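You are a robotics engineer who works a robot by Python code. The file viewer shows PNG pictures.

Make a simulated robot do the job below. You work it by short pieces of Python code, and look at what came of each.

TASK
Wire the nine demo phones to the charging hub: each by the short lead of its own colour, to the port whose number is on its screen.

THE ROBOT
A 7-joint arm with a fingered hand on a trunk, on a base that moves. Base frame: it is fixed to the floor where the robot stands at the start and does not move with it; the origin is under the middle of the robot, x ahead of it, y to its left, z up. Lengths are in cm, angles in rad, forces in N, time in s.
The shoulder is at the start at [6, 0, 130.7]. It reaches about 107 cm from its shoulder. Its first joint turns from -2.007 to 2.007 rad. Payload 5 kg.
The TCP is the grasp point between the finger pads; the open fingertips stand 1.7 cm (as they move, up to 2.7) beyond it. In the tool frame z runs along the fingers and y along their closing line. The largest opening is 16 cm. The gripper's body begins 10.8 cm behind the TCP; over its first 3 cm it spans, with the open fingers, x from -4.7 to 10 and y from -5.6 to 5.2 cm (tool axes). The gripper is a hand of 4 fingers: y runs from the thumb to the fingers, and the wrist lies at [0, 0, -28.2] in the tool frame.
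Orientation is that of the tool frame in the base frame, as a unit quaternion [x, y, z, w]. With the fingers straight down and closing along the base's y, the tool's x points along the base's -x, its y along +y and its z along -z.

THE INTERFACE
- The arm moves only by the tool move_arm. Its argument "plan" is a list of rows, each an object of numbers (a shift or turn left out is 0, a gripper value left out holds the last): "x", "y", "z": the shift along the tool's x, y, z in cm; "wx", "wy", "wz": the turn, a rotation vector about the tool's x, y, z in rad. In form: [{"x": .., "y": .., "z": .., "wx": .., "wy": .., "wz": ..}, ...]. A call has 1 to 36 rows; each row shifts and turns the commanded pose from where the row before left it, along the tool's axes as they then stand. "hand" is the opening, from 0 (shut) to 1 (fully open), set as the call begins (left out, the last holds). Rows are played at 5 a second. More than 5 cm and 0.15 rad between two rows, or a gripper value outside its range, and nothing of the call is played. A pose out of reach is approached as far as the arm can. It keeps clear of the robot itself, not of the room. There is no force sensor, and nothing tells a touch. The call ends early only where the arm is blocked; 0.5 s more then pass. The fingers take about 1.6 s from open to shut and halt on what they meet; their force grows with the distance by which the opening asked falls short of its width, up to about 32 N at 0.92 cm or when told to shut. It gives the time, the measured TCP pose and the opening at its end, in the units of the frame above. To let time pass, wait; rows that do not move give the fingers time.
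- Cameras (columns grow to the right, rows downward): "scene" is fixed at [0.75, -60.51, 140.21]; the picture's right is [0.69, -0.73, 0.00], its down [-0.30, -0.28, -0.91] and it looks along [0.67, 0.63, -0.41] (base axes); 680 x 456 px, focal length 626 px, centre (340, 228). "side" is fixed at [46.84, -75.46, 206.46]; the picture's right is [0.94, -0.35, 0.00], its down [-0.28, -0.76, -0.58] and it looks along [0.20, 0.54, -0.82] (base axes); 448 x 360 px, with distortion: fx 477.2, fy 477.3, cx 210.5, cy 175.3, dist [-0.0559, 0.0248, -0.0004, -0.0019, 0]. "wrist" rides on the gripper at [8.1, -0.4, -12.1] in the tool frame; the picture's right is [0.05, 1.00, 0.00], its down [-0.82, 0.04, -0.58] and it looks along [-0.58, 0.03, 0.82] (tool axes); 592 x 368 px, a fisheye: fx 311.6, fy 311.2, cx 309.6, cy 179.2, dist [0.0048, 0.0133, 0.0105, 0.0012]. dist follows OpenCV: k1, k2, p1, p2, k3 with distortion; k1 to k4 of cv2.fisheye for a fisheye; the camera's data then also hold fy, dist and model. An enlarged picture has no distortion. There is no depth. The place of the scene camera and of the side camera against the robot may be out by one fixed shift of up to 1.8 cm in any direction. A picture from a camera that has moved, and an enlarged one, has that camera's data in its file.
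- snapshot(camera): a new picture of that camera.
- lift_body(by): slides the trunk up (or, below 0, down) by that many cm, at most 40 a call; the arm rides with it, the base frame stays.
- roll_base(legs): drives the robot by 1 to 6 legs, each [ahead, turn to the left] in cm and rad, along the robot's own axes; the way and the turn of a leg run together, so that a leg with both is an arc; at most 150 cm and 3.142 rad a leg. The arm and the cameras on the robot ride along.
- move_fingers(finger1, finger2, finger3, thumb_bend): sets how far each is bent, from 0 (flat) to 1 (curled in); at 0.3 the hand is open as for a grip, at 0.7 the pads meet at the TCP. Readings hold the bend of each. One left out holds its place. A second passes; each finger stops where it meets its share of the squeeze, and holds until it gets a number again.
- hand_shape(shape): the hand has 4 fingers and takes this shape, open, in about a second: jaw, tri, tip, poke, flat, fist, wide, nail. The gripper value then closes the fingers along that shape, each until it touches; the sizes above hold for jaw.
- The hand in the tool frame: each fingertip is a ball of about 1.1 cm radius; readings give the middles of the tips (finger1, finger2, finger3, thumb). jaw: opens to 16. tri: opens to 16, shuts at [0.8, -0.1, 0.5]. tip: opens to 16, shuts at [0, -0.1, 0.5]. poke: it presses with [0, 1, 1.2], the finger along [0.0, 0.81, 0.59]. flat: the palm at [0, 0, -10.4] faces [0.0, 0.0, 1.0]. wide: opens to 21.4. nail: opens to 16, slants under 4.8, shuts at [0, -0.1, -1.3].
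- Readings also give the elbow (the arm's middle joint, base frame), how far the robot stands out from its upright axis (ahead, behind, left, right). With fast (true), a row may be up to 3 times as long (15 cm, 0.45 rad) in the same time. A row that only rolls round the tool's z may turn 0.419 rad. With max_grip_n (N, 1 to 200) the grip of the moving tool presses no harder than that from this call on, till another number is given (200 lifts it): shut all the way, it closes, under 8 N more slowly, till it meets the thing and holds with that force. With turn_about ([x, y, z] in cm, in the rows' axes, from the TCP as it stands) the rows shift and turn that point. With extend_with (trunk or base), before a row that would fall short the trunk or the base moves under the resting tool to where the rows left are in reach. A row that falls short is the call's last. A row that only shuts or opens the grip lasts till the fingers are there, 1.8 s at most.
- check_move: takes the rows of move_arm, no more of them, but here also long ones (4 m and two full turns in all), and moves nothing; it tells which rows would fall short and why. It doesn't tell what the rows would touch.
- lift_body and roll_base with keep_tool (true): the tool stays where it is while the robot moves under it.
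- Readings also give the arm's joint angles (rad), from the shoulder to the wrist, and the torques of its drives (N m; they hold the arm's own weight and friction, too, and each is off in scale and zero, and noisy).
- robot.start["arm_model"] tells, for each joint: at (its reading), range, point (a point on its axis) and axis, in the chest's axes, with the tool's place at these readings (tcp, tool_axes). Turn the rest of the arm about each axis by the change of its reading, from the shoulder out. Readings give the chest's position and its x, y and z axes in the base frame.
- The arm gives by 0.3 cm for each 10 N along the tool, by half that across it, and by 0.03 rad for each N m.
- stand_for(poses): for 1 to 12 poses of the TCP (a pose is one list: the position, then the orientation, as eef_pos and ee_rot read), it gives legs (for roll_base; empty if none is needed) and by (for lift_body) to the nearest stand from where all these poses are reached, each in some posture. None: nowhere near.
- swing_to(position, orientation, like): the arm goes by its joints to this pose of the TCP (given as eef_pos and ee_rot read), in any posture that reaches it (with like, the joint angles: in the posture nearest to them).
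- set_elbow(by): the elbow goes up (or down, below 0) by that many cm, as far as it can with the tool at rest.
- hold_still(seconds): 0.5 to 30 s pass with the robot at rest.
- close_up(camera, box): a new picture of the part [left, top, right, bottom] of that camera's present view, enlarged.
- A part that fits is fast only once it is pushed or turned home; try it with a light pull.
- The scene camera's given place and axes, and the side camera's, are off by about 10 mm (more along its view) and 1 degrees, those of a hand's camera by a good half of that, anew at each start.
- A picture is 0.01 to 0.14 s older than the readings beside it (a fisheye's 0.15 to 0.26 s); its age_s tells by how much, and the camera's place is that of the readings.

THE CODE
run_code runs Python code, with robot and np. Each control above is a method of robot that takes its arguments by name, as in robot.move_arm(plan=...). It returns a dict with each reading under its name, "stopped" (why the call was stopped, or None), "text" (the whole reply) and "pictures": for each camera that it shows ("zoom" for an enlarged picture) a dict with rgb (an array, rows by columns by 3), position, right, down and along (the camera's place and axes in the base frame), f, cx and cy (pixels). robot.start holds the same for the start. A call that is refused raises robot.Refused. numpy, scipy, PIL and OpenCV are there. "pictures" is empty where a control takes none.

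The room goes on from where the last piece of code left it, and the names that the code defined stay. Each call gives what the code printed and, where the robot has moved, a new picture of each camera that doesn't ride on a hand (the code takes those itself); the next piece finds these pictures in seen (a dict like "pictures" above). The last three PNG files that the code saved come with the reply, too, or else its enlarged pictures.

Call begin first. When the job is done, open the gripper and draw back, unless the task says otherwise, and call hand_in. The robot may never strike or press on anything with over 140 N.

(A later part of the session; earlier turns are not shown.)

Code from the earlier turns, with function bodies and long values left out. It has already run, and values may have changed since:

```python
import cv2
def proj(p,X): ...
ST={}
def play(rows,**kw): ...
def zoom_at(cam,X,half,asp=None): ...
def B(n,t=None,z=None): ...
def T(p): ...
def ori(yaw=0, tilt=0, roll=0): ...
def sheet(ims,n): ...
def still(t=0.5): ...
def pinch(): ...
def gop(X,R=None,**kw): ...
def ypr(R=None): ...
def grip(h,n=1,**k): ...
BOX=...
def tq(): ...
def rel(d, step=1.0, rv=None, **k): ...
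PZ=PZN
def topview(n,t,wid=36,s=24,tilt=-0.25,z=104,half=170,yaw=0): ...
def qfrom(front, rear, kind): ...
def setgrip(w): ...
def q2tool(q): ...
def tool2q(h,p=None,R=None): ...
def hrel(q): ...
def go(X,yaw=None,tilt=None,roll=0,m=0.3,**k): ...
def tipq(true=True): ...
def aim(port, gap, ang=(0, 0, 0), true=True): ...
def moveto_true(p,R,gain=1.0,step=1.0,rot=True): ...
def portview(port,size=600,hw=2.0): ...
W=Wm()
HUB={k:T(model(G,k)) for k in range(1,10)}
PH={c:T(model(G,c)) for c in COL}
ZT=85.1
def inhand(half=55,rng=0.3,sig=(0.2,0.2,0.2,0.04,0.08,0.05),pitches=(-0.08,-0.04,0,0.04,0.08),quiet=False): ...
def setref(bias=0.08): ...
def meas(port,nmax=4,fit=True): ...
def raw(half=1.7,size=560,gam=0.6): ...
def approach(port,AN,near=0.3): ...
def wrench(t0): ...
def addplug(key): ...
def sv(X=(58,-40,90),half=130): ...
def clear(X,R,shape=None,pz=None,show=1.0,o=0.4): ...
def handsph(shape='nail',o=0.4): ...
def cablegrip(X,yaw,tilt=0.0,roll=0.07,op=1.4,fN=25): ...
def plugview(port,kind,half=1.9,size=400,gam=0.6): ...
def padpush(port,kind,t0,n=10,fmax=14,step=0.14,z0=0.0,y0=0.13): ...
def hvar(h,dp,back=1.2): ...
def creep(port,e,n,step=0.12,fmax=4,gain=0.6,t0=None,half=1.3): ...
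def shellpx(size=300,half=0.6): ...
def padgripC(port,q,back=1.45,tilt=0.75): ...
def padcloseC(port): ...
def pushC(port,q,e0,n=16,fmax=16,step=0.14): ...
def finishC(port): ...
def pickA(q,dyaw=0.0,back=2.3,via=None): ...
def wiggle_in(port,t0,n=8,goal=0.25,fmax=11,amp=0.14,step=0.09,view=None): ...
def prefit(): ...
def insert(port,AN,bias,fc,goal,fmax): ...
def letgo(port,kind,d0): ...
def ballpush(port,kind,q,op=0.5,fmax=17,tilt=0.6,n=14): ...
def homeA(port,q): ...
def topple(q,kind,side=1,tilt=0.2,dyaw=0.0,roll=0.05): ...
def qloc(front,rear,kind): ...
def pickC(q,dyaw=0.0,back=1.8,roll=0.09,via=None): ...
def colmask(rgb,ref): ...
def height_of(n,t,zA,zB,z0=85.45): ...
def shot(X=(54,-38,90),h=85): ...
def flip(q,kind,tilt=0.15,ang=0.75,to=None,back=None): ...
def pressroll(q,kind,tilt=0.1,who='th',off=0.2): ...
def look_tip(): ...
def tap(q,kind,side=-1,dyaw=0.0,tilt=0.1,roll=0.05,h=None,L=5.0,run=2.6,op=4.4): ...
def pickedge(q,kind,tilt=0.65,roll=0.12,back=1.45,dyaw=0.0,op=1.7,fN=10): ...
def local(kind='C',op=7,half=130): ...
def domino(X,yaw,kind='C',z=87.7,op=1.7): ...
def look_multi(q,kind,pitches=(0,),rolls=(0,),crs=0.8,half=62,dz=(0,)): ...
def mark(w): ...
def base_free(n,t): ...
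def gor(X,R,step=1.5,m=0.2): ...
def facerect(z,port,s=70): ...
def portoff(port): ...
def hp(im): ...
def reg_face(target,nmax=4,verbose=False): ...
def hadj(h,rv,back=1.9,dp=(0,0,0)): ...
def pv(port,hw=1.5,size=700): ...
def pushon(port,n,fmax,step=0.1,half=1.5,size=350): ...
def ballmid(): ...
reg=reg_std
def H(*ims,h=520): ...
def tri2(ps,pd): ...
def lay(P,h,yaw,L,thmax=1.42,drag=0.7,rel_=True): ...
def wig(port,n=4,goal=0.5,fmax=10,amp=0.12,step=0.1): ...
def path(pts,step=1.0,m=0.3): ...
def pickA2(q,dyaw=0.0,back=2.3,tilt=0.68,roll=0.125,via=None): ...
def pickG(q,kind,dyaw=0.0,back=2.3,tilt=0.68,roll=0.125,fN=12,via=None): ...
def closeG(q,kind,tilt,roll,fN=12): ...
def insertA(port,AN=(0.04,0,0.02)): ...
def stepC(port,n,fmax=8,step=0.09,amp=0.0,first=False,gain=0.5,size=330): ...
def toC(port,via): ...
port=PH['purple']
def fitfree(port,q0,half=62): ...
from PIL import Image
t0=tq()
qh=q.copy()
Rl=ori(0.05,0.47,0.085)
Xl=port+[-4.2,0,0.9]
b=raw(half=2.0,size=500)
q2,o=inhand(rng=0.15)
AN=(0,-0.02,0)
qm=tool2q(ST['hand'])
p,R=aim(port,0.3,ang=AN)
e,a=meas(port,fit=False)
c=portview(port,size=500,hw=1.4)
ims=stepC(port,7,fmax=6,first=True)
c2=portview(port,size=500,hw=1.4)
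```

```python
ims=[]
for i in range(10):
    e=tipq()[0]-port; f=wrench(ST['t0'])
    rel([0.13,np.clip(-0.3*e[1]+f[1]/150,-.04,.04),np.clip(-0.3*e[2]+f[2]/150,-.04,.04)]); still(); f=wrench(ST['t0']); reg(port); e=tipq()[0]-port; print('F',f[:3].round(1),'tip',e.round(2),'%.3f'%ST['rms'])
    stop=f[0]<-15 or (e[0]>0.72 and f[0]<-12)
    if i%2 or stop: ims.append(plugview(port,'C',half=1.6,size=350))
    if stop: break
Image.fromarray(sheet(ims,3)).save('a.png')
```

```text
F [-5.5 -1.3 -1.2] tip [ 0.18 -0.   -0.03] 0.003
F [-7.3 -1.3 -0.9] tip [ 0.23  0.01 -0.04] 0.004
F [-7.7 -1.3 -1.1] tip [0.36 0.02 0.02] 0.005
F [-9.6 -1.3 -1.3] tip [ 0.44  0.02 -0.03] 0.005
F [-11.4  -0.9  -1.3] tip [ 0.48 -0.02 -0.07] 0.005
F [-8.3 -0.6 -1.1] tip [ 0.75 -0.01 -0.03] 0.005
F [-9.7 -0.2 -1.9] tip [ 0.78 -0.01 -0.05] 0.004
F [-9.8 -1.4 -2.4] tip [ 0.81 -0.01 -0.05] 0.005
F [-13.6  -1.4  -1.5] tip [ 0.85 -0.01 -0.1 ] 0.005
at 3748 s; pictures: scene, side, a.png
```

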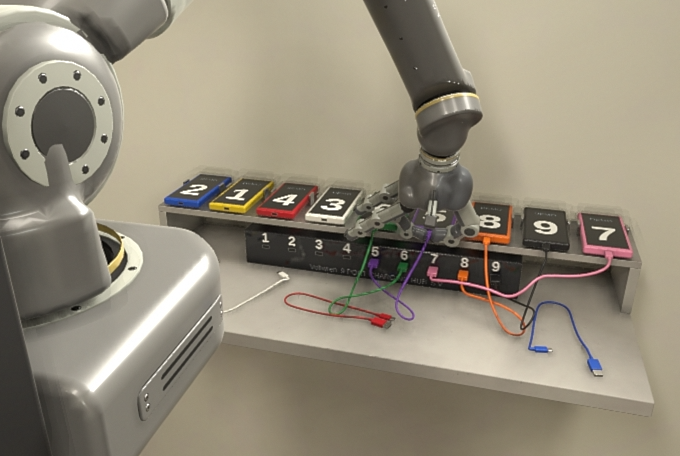

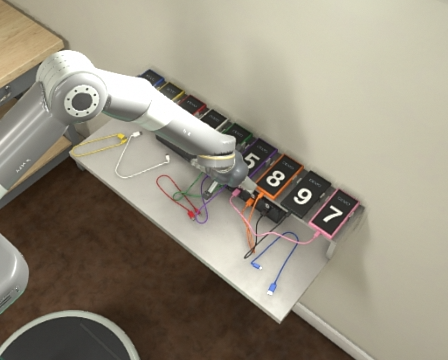

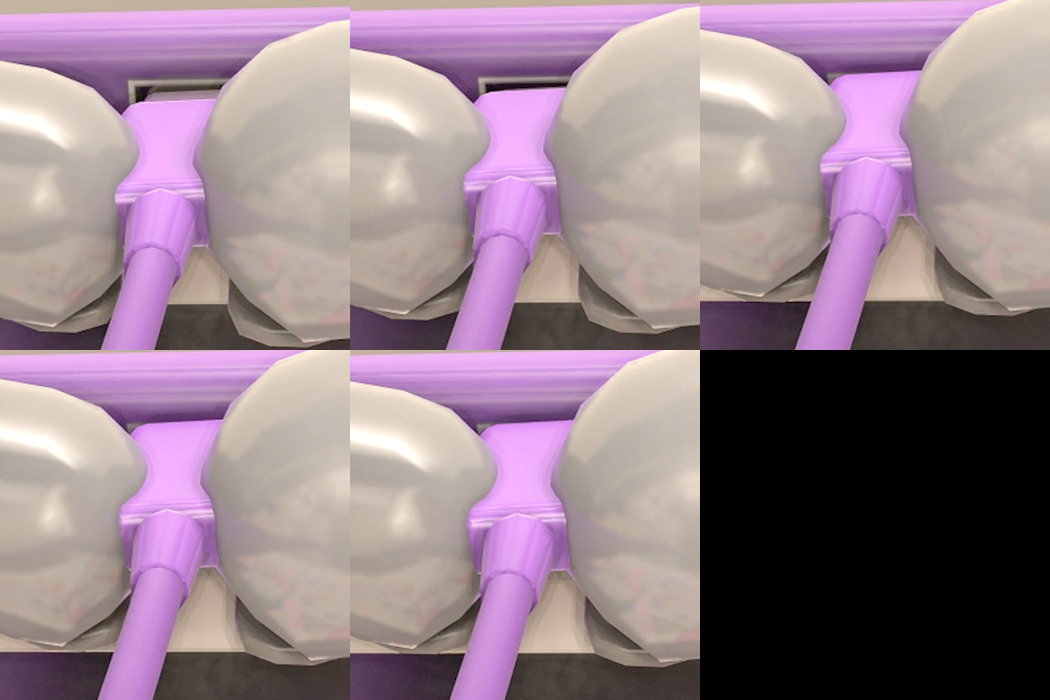

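```python
im=finishC(port); Image.fromarray(im).save('a.png')
```

```text
unloaded [-2.1  0.5  0.9 -0.  -0.5 -0. ]
gap to face 0.05 (in 0.67) ang [ 0.    0.03 -0.02] fit 46/46
at 3758 s; pictures: scene, side, a.png
```

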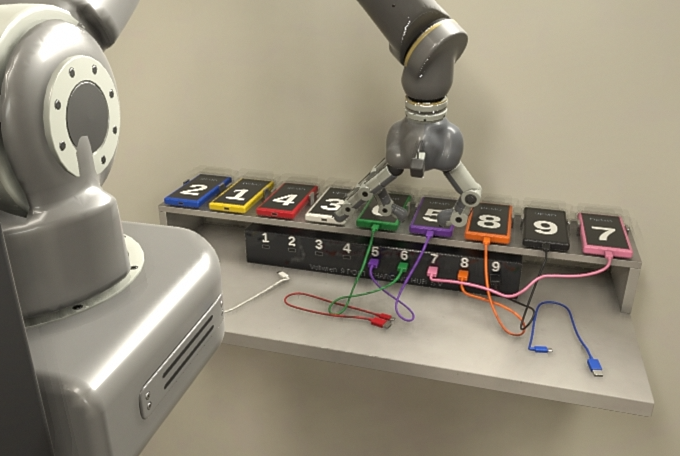

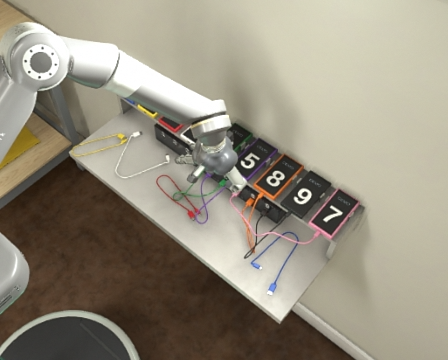

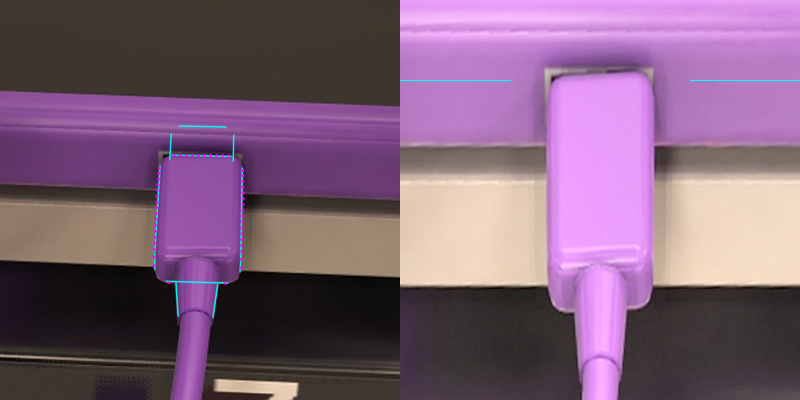

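```python
addplug('purple'); go([56,-36,104],0,0.0,0,step=2.5); setgrip(14); im=topview(52,-25,44,26,z=106,half=190); ST['yaw']=0
Image.fromarray(im).save('a.png'); print(ST['r']['joint angles'])
```

```text
[-0.393, 0.789, -0.595, 1.681, -2.344, -1.274, 1.578]
at 3762 s; pictures: scene, side, a.png
```

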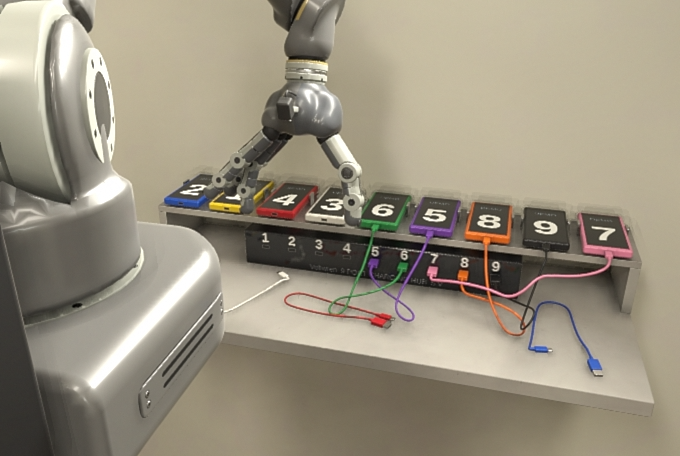

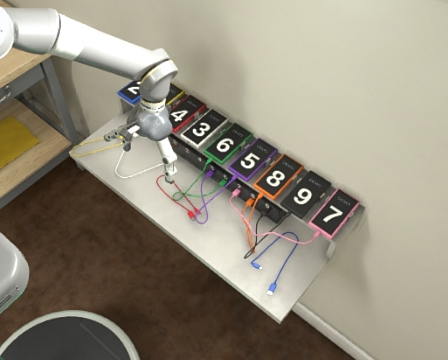

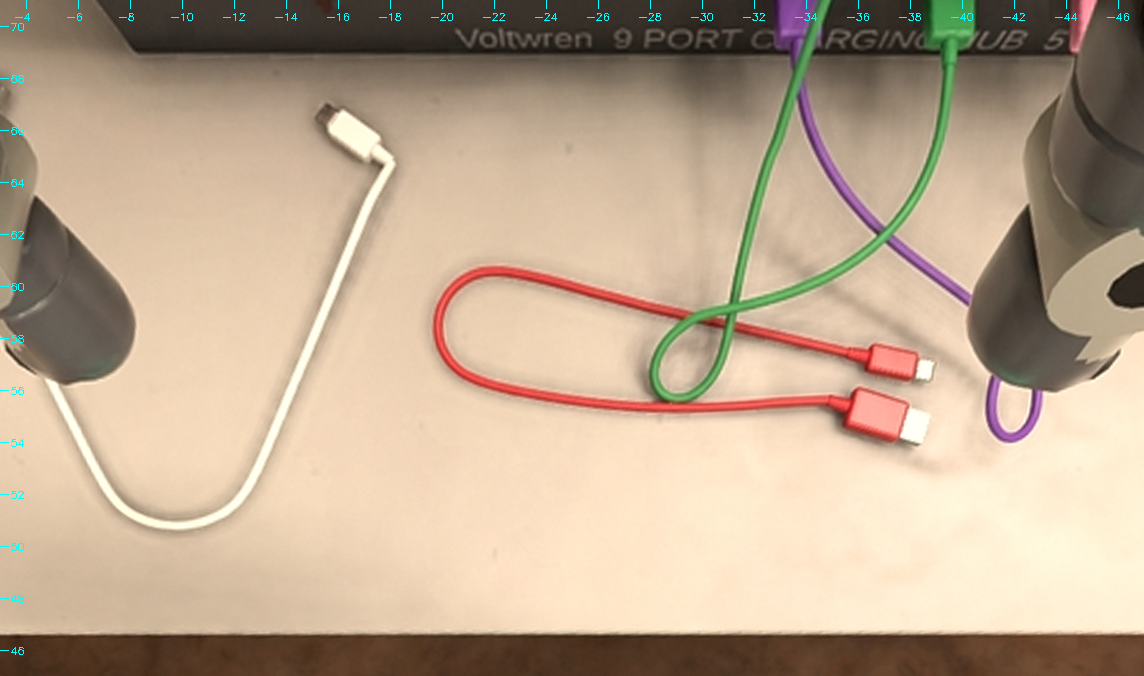

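```python
setgrip(1.4); go([54,-22,99],0.7,0,0,step=2.5); go([55,-23,96],1.43,0,0,step=2.5); still(); print(ST['r']['joint angles'])
im=local('C',op=5); Image.fromarray(H(im,zoom_at('scene',B([57,-29,87]),70)['rgb'],h=500)).save('a.png'); print(ST['loc'])
```

```text
[-0.278, 0.841, -0.363, 1.808, -2.464, -0.679, -0.052]
([55, -23, np.float64(85.39)], 10, 10, 40)
at 3771 s; pictures: scene, side, a.png
```

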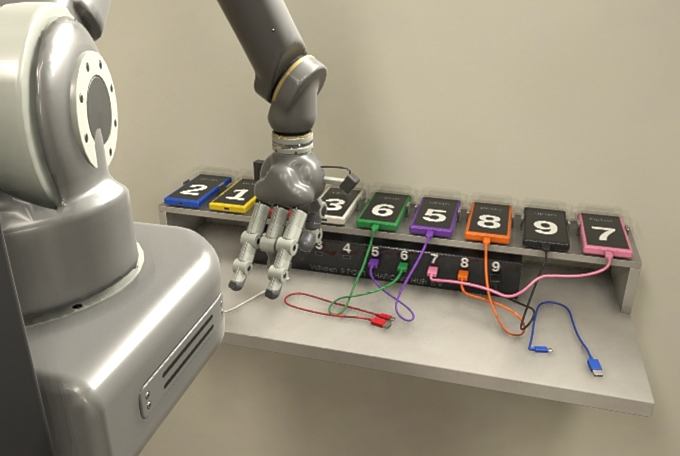

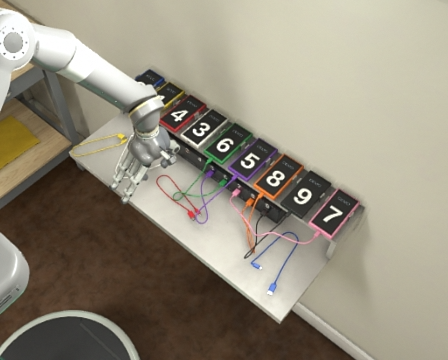

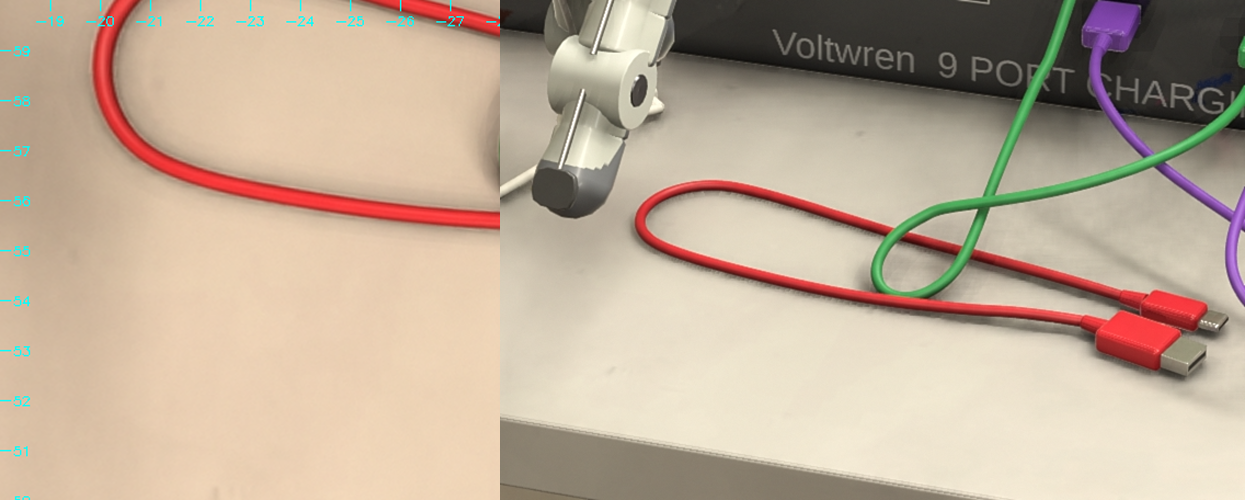

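```python
a=cablegrip((56.0,-24.0),1.45,0,-0.03,fN=20)
X=pinch(); path([[X[0]-2.0,X[1]+2.5,X[2]],[X[0]-3.5,X[1]+6,X[2]+0.3]],0.6); still()
b=zoom_at('scene',B([57,-27,87]),80)['rgb']
Image.fromarray(H(a,b,h=450)).save('a.png'); print(pinch())
```

```text
[]
touch [ 55.913 -23.882  86.082] [-1.588  0.364  6.21 ]
nail 0.0 [0.14, 0.76, 0.15, 0.85] [[2.98, 11.03, -0.23], [-0.03, 0.73, -1.18], [-3.08, 10.96, -0.33], [-0.03, -1.14, -1.34]]
[ 52.435 -17.897  87.852]
at 3793 s; pictures: scene, side, a.png
```

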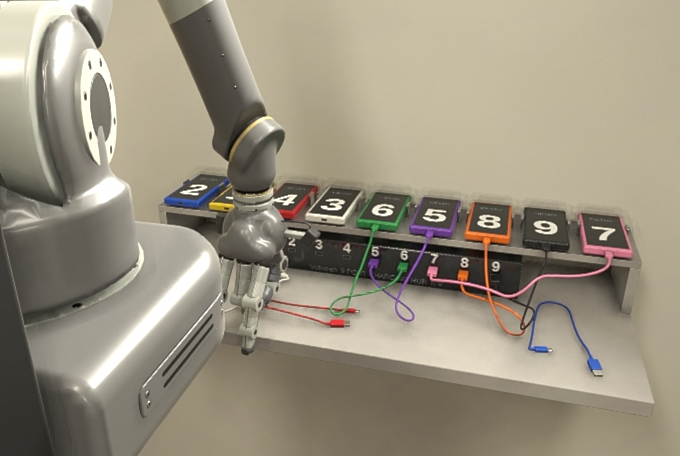

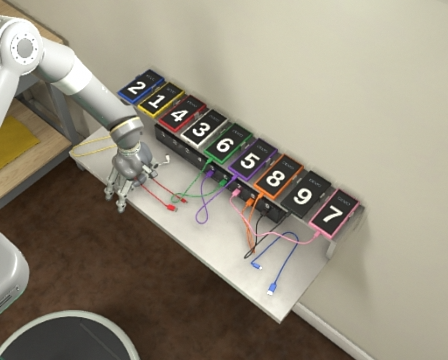

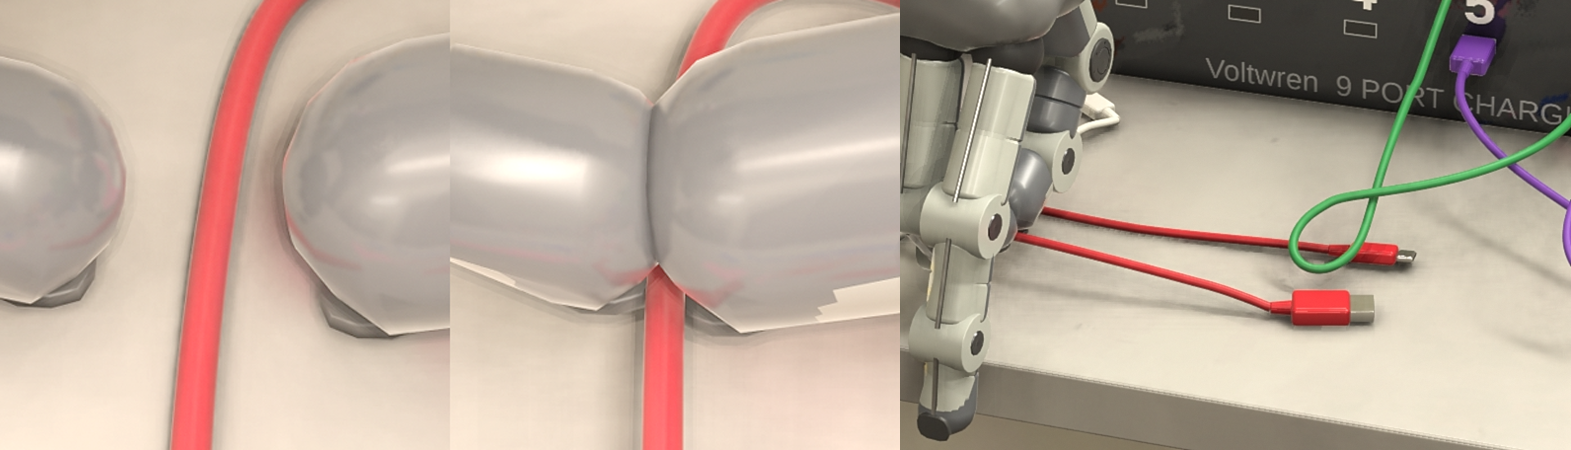

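```python
a=zoom_at('scene',B([54,-29,86]),40)['rgb']; b=sv((54,-27,86),40)
Image.fromarray(H(a,b,h=600)).save('a.png')
```

```text
at 3793 s; pictures: a.png
```

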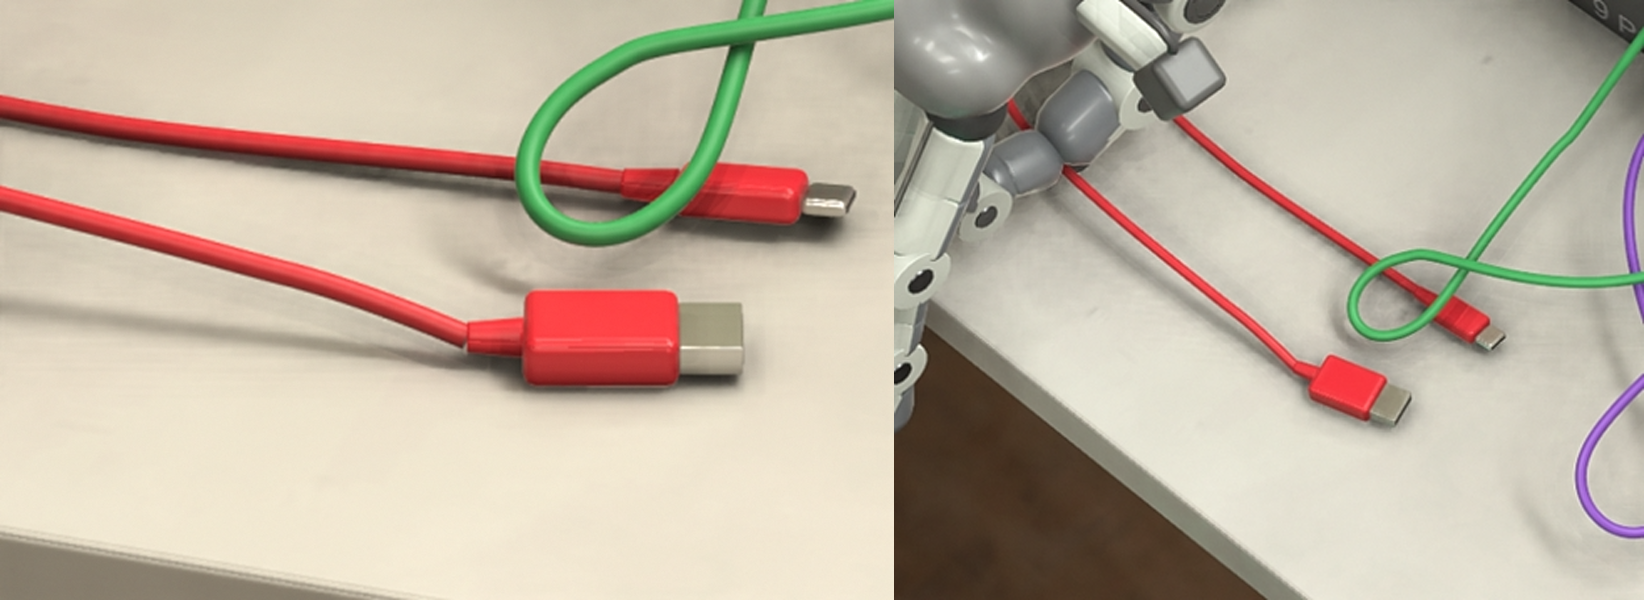

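```python
X=pinch(); path([[51.5,-15,X[2]+0.3],[50.6,-11.5,X[2]+0.3]],0.6); still()
a=zoom_at('scene',B([54,-21,86]),70)['rgb']; b=sv((55,-18,86),60)
Image.fromarray(H(a,b,h=600)).save('a.png')
```

```text
at 3797 s; pictures: scene, side, a.png
```

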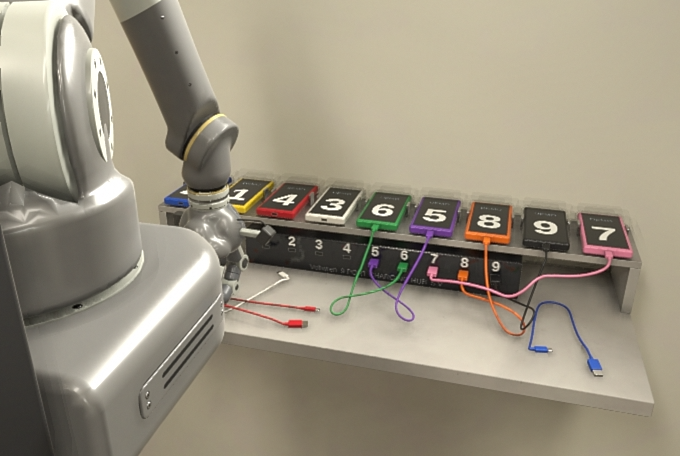

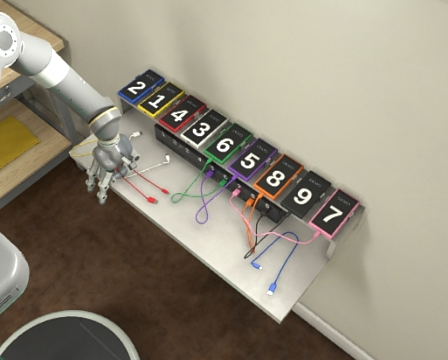

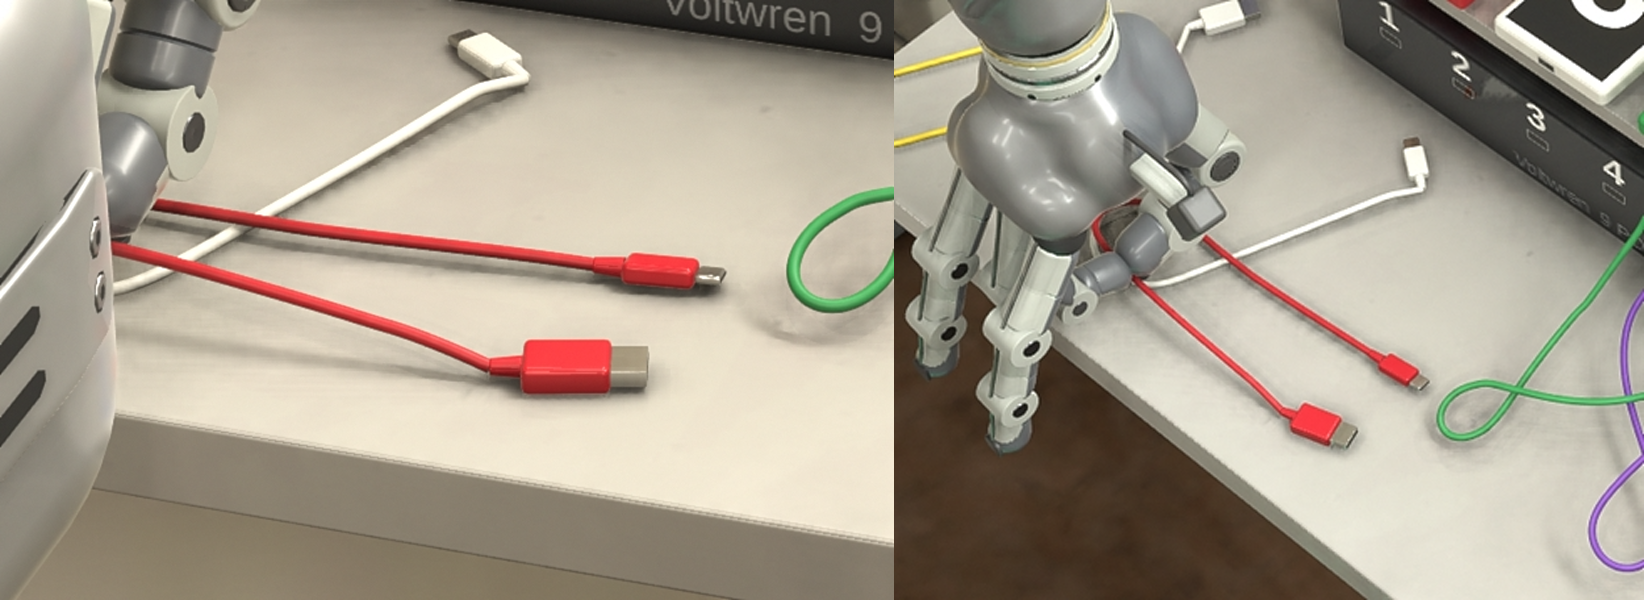

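```python
X=pinch(); path([[X[0],X[1],ZT+1.7]],0.5); still(); grip(1.6/16,max_grip_n=200); still(0.6); rel([0,0,3],1); rel([0,0,6],2.5)
go([52,-20,102],0,0,0,step=2.5); setgrip(14); im=topview(52,-19,40,28,z=106,half=190); ST['yaw']=0
Image.fromarray(im).save('a.png')
```

```text
at 3808 s; pictures: scene, side, a.png
```

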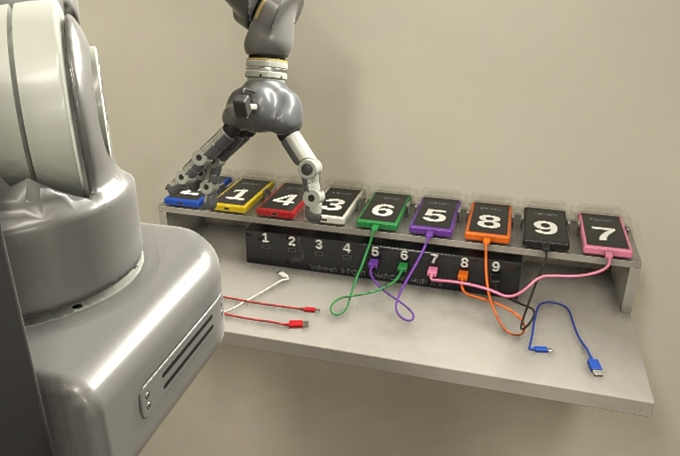

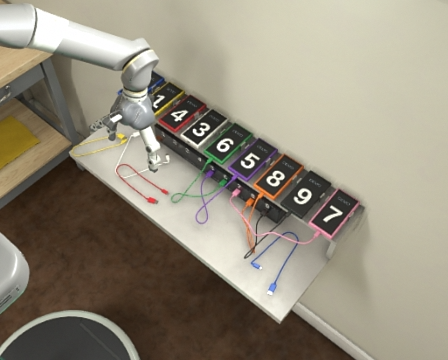

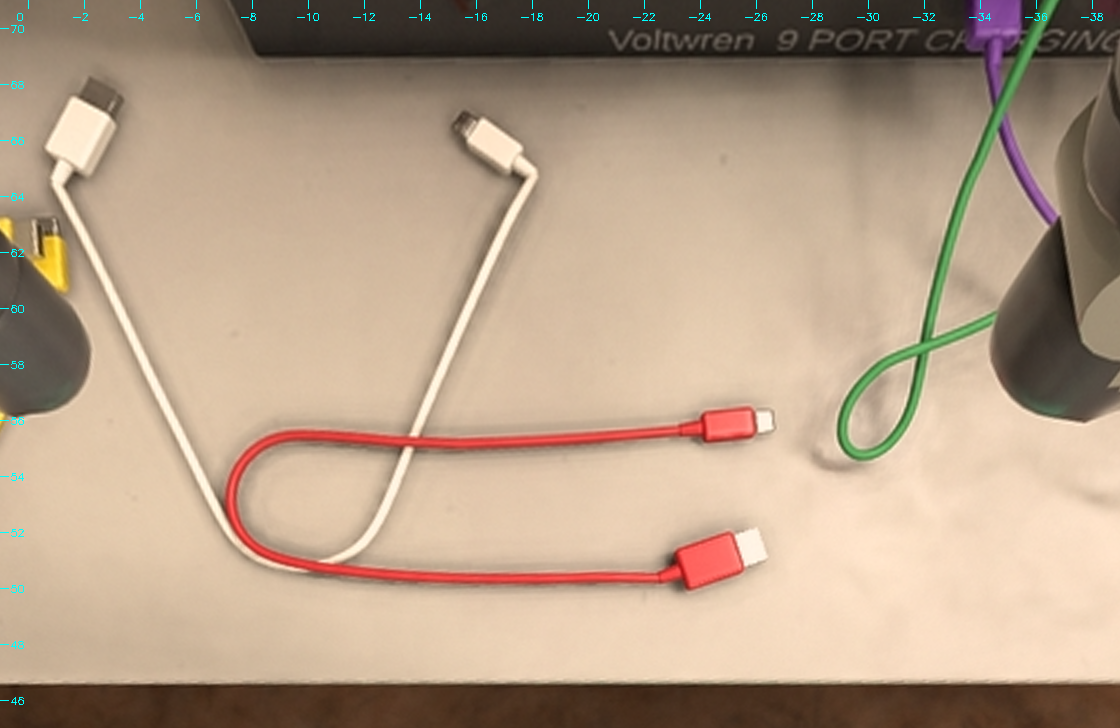

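```python
q=qfrom((764,543),(680,567),'A'); print(q)
q,ims=pickG(q,'A',0.0,2.2,0.68,0.135,via=[52,-21,99])
Image.fromarray(H(*ims,zoom_at('scene',B([56,-21,87]),70)['rgb'],h=420)).save('a.png'); print(ST['r']['joint angles'])
```

```text
[ 51.35  -25.387  85.475  -1.292  -0.03    0.   ]
plug [ 51.43 -25.31  85.41  -1.25  -0.    -0.  ] fit 98/108 balls [-2.04  2.25  4.28] [-2.26 -2.22  4.07]
[('f1', 'table', 0.19)]
plug [ 51.41 -25.44  85.31  -1.25  -0.    -0.  ] fit 73/78 balls [-2.18  2.16  2.17] [-2.29 -2.29  1.67]
touch [ 50.742 -23.31   86.544] [ 0.07  -0.547  2.593]
plug [ 51.47 -25.35  85.27  -1.25  -0.    -0.  ] fit 55/58 balls [-2.24  2.19  1.54] [-2.3  -2.22  1.05]
err [-0.01 -0.07  0.  ]
[-1.19, 1.51, -0.932, 1.946, -1.885, -0.407, 2.717]
at 3825 s; pictures: scene, side, a.png
```

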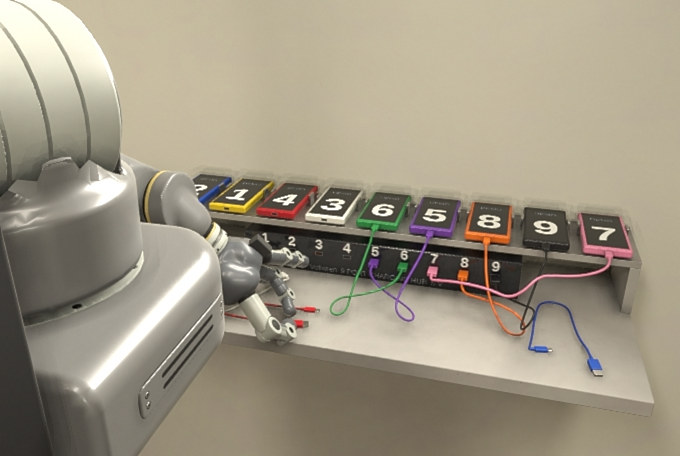

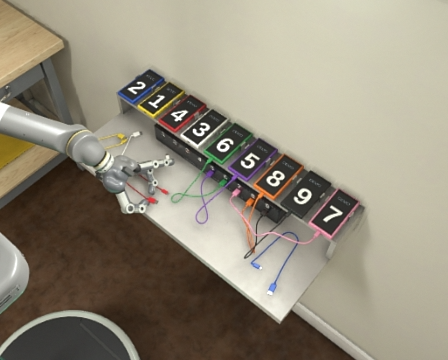

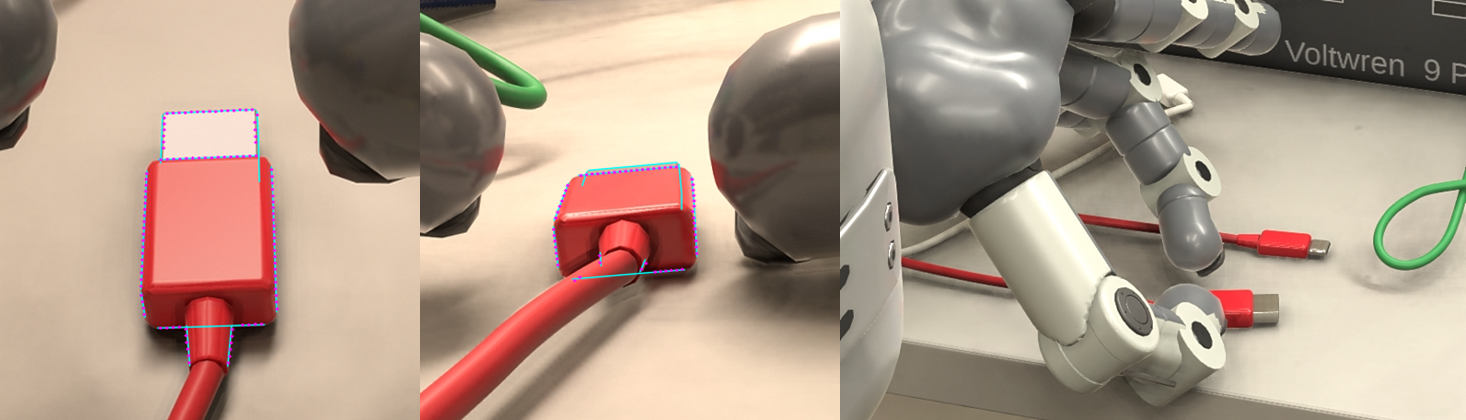

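```python
im=closeG(q,'A',0.68,0.135,fN=12)
Image.fromarray(H(im,zoom_at('scene',B([54,-21,87]),70)['rgb'],h=500)).save('a.png')
```

```text
nail 0.54 [0.23, 0.73, 0.26, 0.59] [[3.08, 9.97, 0.24], [-0.04, 1.44, -1.12], [-3.0, 9.58, 0.33], [-0.03, -1.73, -1.27]]
in hand: tilt 0.665 yaw -0.018 roll -0.085 pos [-1.145 -0.18   1.294] fit 57 53 0.0037 balls [-2.39  1.47  1.35] [-2.43 -1.7   1.19]
at 3829 s; pictures: scene, side, a.png
```

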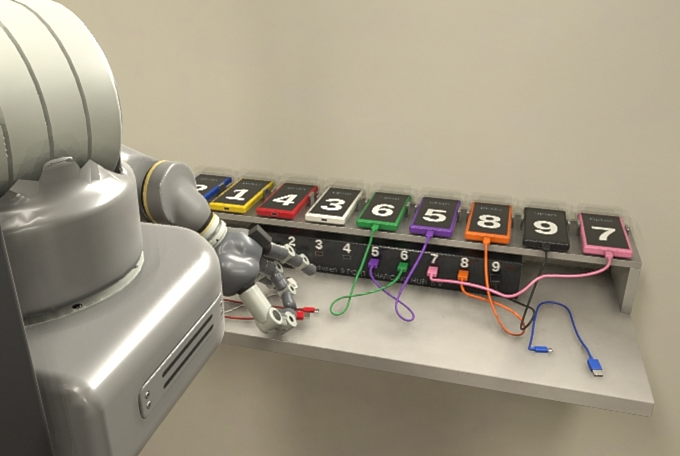

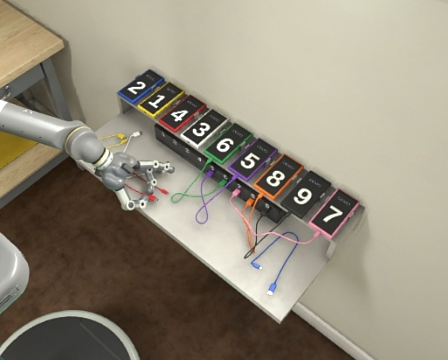

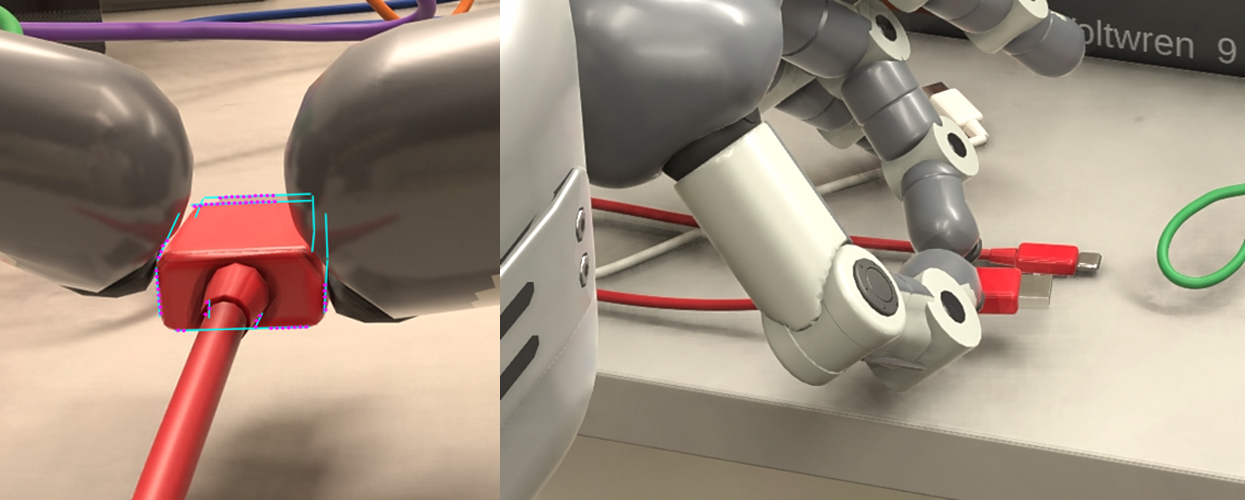

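```python
port=HUB[4]; p,R=aim(port,-0.35,ang=(0.04,0,0.02)); print(ypr(R),T(p+R@PZ)); print(clear(T(p+R@PZ),R,o=0.1,show=3))
print(PH['green'])
```

```text
[0.058 0.667 0.105] [ 66.19  -27.992  90.199]
[('f2', 'hub', 1.98), ('th', 'hub', 1.7), ('th', 'A5', -0.27), ('th', 'A6', 2.89), ('th', 'Cgreen', 2.18), ('f3', 'hub', 1.04), ('f3', 'shelf', 0.98), ('f3', 'phones', 0.98)]
[ 69.225 -32.946  95.66 ]
at 3829 s; pictures: none, as the robot has not moved
```

```python
for AN in [(0.04,0,0.02),(0.0,0,0.0),(-0.04,0,0),(0,0,-0.04),(0,-0.04,-0.04),(-0.04,-0.04,-0.04)]:
    p,R=aim(port,-0.35,ang=AN); print(AN,ypr(R),clear(T(p+R@PZ),R,o=0.1,show=1.2))
p,R=aim(port,-0.35,ang=(0.04,0,0.02))
for nm,s in handsph('nail',0.1).items():
    s=np.array(s); c=T(p+s[:,:3]@R.T)
    if nm in('th','f1','f3'): print(nm,np.c_[c,s[:,3]].round(1))
print(BOX['A5'],HUB[5])
```

```text
(0.04, 0, 0.02) [0.058 0.667 0.105] [('th', 'A5', -0.27), ('f3', 'hub', 1.04), ('f3', 'shelf', 0.98), ('f3', 'phones', 0.98)]
(0.0, 0, 0.0) [0.018 0.667 0.085] [('th', 'A5', -0.12), ('f3', 'hub', 0.54), ('f3', 'shelf', 0.49), ('f3', 'phones', 0.72)]
(-0.04, 0, 0) [-0.022  0.667  0.085] [('th', 'A5', -0.02), ('f3', 'hub', 0.29), ('f3', 'shelf', 0.0), ('f3', 'phones', 0.39)]
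(0, 0, -0.04) [0.018 0.666 0.046] [('th', 'A5', 0.05), ('f3', 'hub', 0.18), ('f3', 'shelf', 0.55), ('f3', 'phones', 1.01)]
(0, -0.04, -0.04) [0.017 0.626 0.046] [('th', 'A5', 0.17), ('f3', 'hub', 0.1), ('f3', 'shelf', 0.39), ('f3', 'phones', 0.8)]
(-0.04, -0.04, -0.04) [-0.023  0.626  0.046] [('th', 'A5', 0.25), ('f3', 'hub', -0.18), ('f3', 'shelf', -0.08), ('f3', 'phones', 0.43)]
th [[ 66.2 -29.7  90.1   1.3]
 [ 66.2 -30.3  90.2   1.3]
 [ 66.1 -30.9  90.2   1.3]
 [ 66.1 -31.5  90.3   1.3]
 [ 66.  -32.1  90.3   1.4]
 [ 65.5 -32.9  90.9   1.4]
 [ 65.  -33.6  91.5   1.5]
 [ 64.6 -34.3  92.1   1.6]
 [ 64.1 -35.   92.7   1.7]
 [ 63.3 -34.6  93.7   1.6]
 [ 62.6 -34.1  94.7   1.6]
 [ 61.8 -33.7  95.7   1.6]
 [ 61.  -33.2  96.6   1.5]]
f1 [[ 63.  -15.5  89.8   1.2]
 [ 62.6 -16.   90.3   1.2]
 [ 62.2 -16.5  90.8   1.2]
 [ 61.8 -17.   91.3   1.2]
 [ 61.3 -17.5  91.9   1.2]
 [ 60.9 -18.3  92.4   1.3]
 [ 60.5 -19.1  92.9   1.3]
 [ 60.1 -20.   93.4   1.3]
 [ 59.7 -20.8  93.9   1.4]
 [ 59.3 -21.8  94.3   1.3]
 [ 58.9 -22.7  94.8   1.3]
 [ 58.5 -23.7  95.3   1.3]
 [ 58.2 -24.6  95.7   1.3]]
f3 [[ 67.7 -15.7  93.5   1.2]
 [ 67.3 -16.1  94.    1.2]
 [ 66.9 -16.6  94.5   1.2]
 [ 66.5 -17.1  95.    1.2]
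 [ 66.1 -17.6  95.6   1.2]
 [ 65.7 -18.4  96.1   1.3]
 [ 65.2 -19.3  96.6   1.3]
 [ 64.8 -20.1  97.1   1.3]
 [ 64.4 -20.9  97.6   1.4]
 [ 64.  -21.9  98.    1.3]
 [ 63.7 -22.8  98.5   1.3]
 [ 63.3 -23.8  98.9   1.3]
 [ 62.9 -24.7  99.4   1.3]]
([np.float64(66.27396508026705), np.float64(-33.70617943071465), np.float64(88.50423555517311)], [np.float64(69.22396508026705), np.float64(-32.18617943071465), np.float64(89.2642355551731)]) [ 69.224 -32.946  88.884]
at 3829 s; pictures: none, as the robot has not moved
```

```python
zs=zoom_at('scene',B([62,-33,91]),70); zd=zoom_at('side',B([62,-33,91]),45); zw=ST['top'][0]
def gmask(im):
    im=im.astype(int); return (im[...,1]>im[...,0]+15)&(im[...,1]>im[...,2]+15)
G=np.stack(np.meshgrid(np.arange(54,68,0.15),np.arange(-36,-27,0.15),np.arange(85.2,97,0.15),indexing='ij'),-1).reshape(-1,3)
GB=G@W.T+B(np.zeros(3))
ok=np.ones(len(G),bool); cnt=[]
for z in (zs,zw):
    m=cv2.dilate(gmask(z['rgb']).astype(np.uint8),np.ones((3,3),np.uint8))>0; uv=proj(z,GB); u=np.clip(uv[:,0].round().astype(int),0,m.shape[1]-1); v=np.clip(uv[:,1].round().astype(int),0,m.shape[0]-1); ok&=m[v,u]; cnt.append(ok.sum())
print(cnt); P=G[ok]
for zz in np.arange(86,97,1):
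    s=P[np.abs(P[:,2]-zz)<0.2]
    if len(s): print(zz,len(s),s.min(0)[:2].round(1),s.max(0)[:2].round(1))
Image.fromarray(H(zs['rgb'],zd['rgb'],zw['rgb'],h=500)).save('a.png')
```

```text
[np.int64(40455), np.int64(4916)]
86 309 [ 55.9 -34.5] [ 65.8 -29.3]
87 348 [ 54.4 -32.9] [ 62.4 -29.3]
88 217 [ 54.2 -32.4] [ 61.9 -29.7]
89 330 [ 54.4 -33.2] [ 63.3 -30. ]
90 112 [ 57.6 -32.7] [ 64.9 -32.1]
91 80 [ 54.4 -34.1] [ 65.5 -32.6]
92 99 [ 54.2 -33.6] [ 66.4 -32.7]
93 94 [ 64.9 -33.5] [ 67.2 -33. ]
94 58 [ 66.  -33.8] [ 67.9 -33.3]
95 134 [ 63.6 -34.1] [ 67.9 -32.3]
96 45 [ 63.3 -33.6] [ 67.9 -32.4]
at 3829 s; pictures: a.png
```

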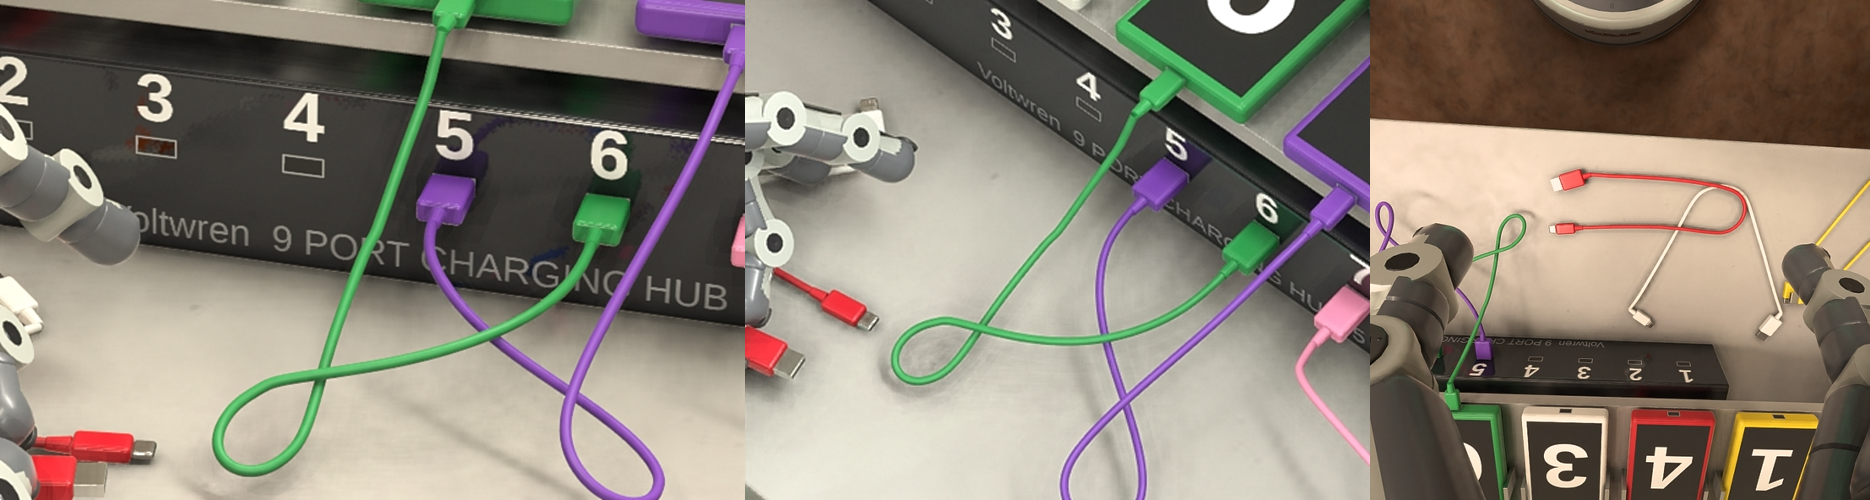

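```python
play([{}],max_grip_n=20)
go([52,-23,91],-1.2,0.66,0.12,step=1.2,astep=0.07,m=None); go([57,-22,91.5],-0.6,0.65,0.1,step=1.2,astep=0.07); go([61.5,-22.5,90.3],0,0.65,0.08,step=1.2,astep=0.07); still()
a=prefit(); setref(0.0); print(ST['r']['joint angles'])
Image.fromarray(H(a,zoom_at('scene',B([58,-25,89]),90)['rgb'],sv((55,-22,87),70),h=480)).save('a.png')
```

```text
fingers 13.04 [0.01, 0.73, 0.01, 0.59] [[2.97, 12.52, -1.51], [0.0, 1.43, -1.12], [-3.05, 12.47, -1.64], [-0.03, -1.73, -1.27]]
in hand: tilt 0.631 yaw -0.054 roll -0.067 pos [-1.141 -0.258  1.359] fit 63 58 0.0044 balls [-2.47  1.46  1.43] [-2.36 -1.7   1.36]
[0.642, 1.145, 0.663, 2.023, -2.866, 0.688, 0.463]
at 3838 s; pictures: scene, side, a.png
```

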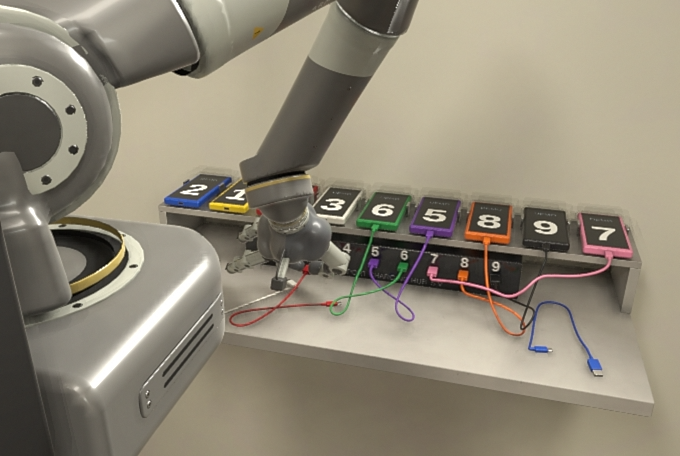

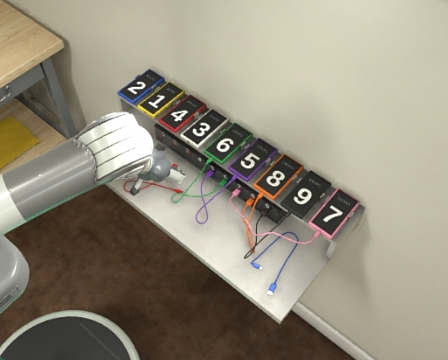

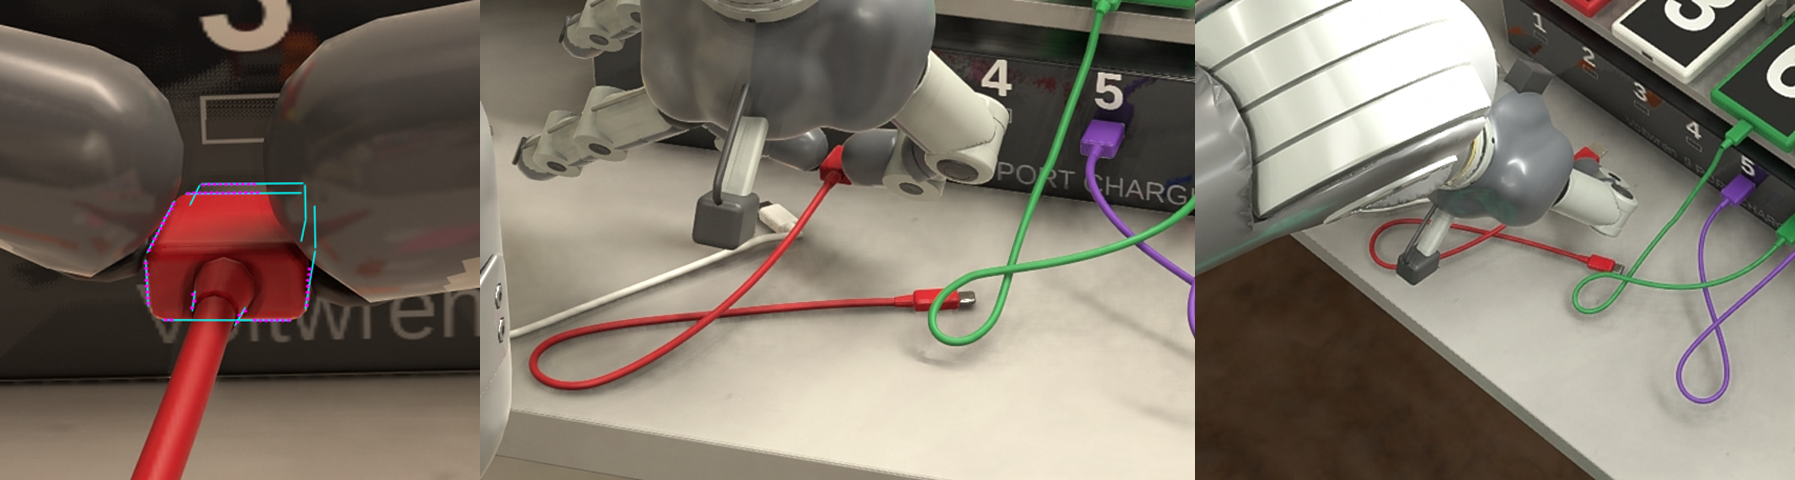

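```python
print([j['range'] for j in robot.start['arm_model']['joints']] if 'joints' in robot.start['arm_model'] else robot.start['arm_model'])
AN=(0.0,0,-0.01); p,R=aim(port,0.8,ang=AN); Xe=T(p+R@PZ); print(Xe,ypr(R)); p1,R1=aim(port,-0.35,ang=AN); print(clear(T(p1+R1@PZ),R1,o=0.1,show=1.0))
X1=Xe+[-0.2,5,-1.6]; X2=Xe+[0,1.8,-1.5]
print(clear(X1,R,o=0.1),clear(X2,R,o=0.1))
gop(X1,R,step=1.0); still(); t0=tq(); gop(X2,R,step=0.5); still(); a=zoom_at('scene',B([63,-31,91]),60)['rgb']; print(ST['r']['joint angles'],wrench(t0).round(1))
gop(Xe,R,step=0.5); still(); b=zoom_at('scene',B([63,-31,91]),60)['rgb']; print(ST['r']['joint angles'],wrench(t0).round(1))
Image.fromarray(H(a,b,h=520)).save('a.png')
```

```text
{'at': [1.27165, 0.17436, 0.59516, 1.84202, -0.49358, 1.36589, -2.596], 'range': [[-1.95477, 1.95477], [-0.31416, 2.70526], [-2.56563, 2.56563], [0.03491, 2.56563], [-2.86234, 2.86234], [-2.86234, 2.86234], [-3.00197, 3.00197]], 'point': [[6.0, 0.0, -9.99], [6.0, 0.0, 0.01], [6.59, -1.92, 11.44], [11.04, -8.84, 37.54], [21.29, -17.0, 36.08], [40.92, -31.63, 25.33], [40.92, -31.64, 18.33]], 'axis': [[0.0, 0.0, -1.0], [0.9556, 0.2947, 0.0], [0.0511, -0.1657, 0.9848], [0.6286, 0.7717, 0.0972], [0.734, -0.5472, -0.4021], [0.741, 0.4477, -0.5004], [0.0002, -0.0009, -1.0]], 'slides': [False, False, False, False, False, False, False], 'tcp': [40.92, -31.66, -2.84], 'tool_axes': [[-1.0, 0.0015, -0.0002], [0.0015, 1.0, -0.0009], [0.0002, -0.0009, -1.0]]}
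[ 65.041 -27.813  90.34 ] [0.055 0.634 0.057]
[('th', 'A5', 0.09), ('f3', 'hub', 0.6), ('f3', 'shelf', 0.89)]
[] [('th', 'A5', 0.93)]
[0.668, 1.187, 0.648, 1.883, -2.777, 0.532, 0.344] [ 0.1 -0.4  0.2 -0.  -0.   0. ]
[0.737, 1.166, 0.689, 1.892, -2.691, 0.496, 0.243] [-0.2 -0.4  0.4 -0.2  0.1 -0. ]
at 3845 s; pictures: scene, side, a.png
```

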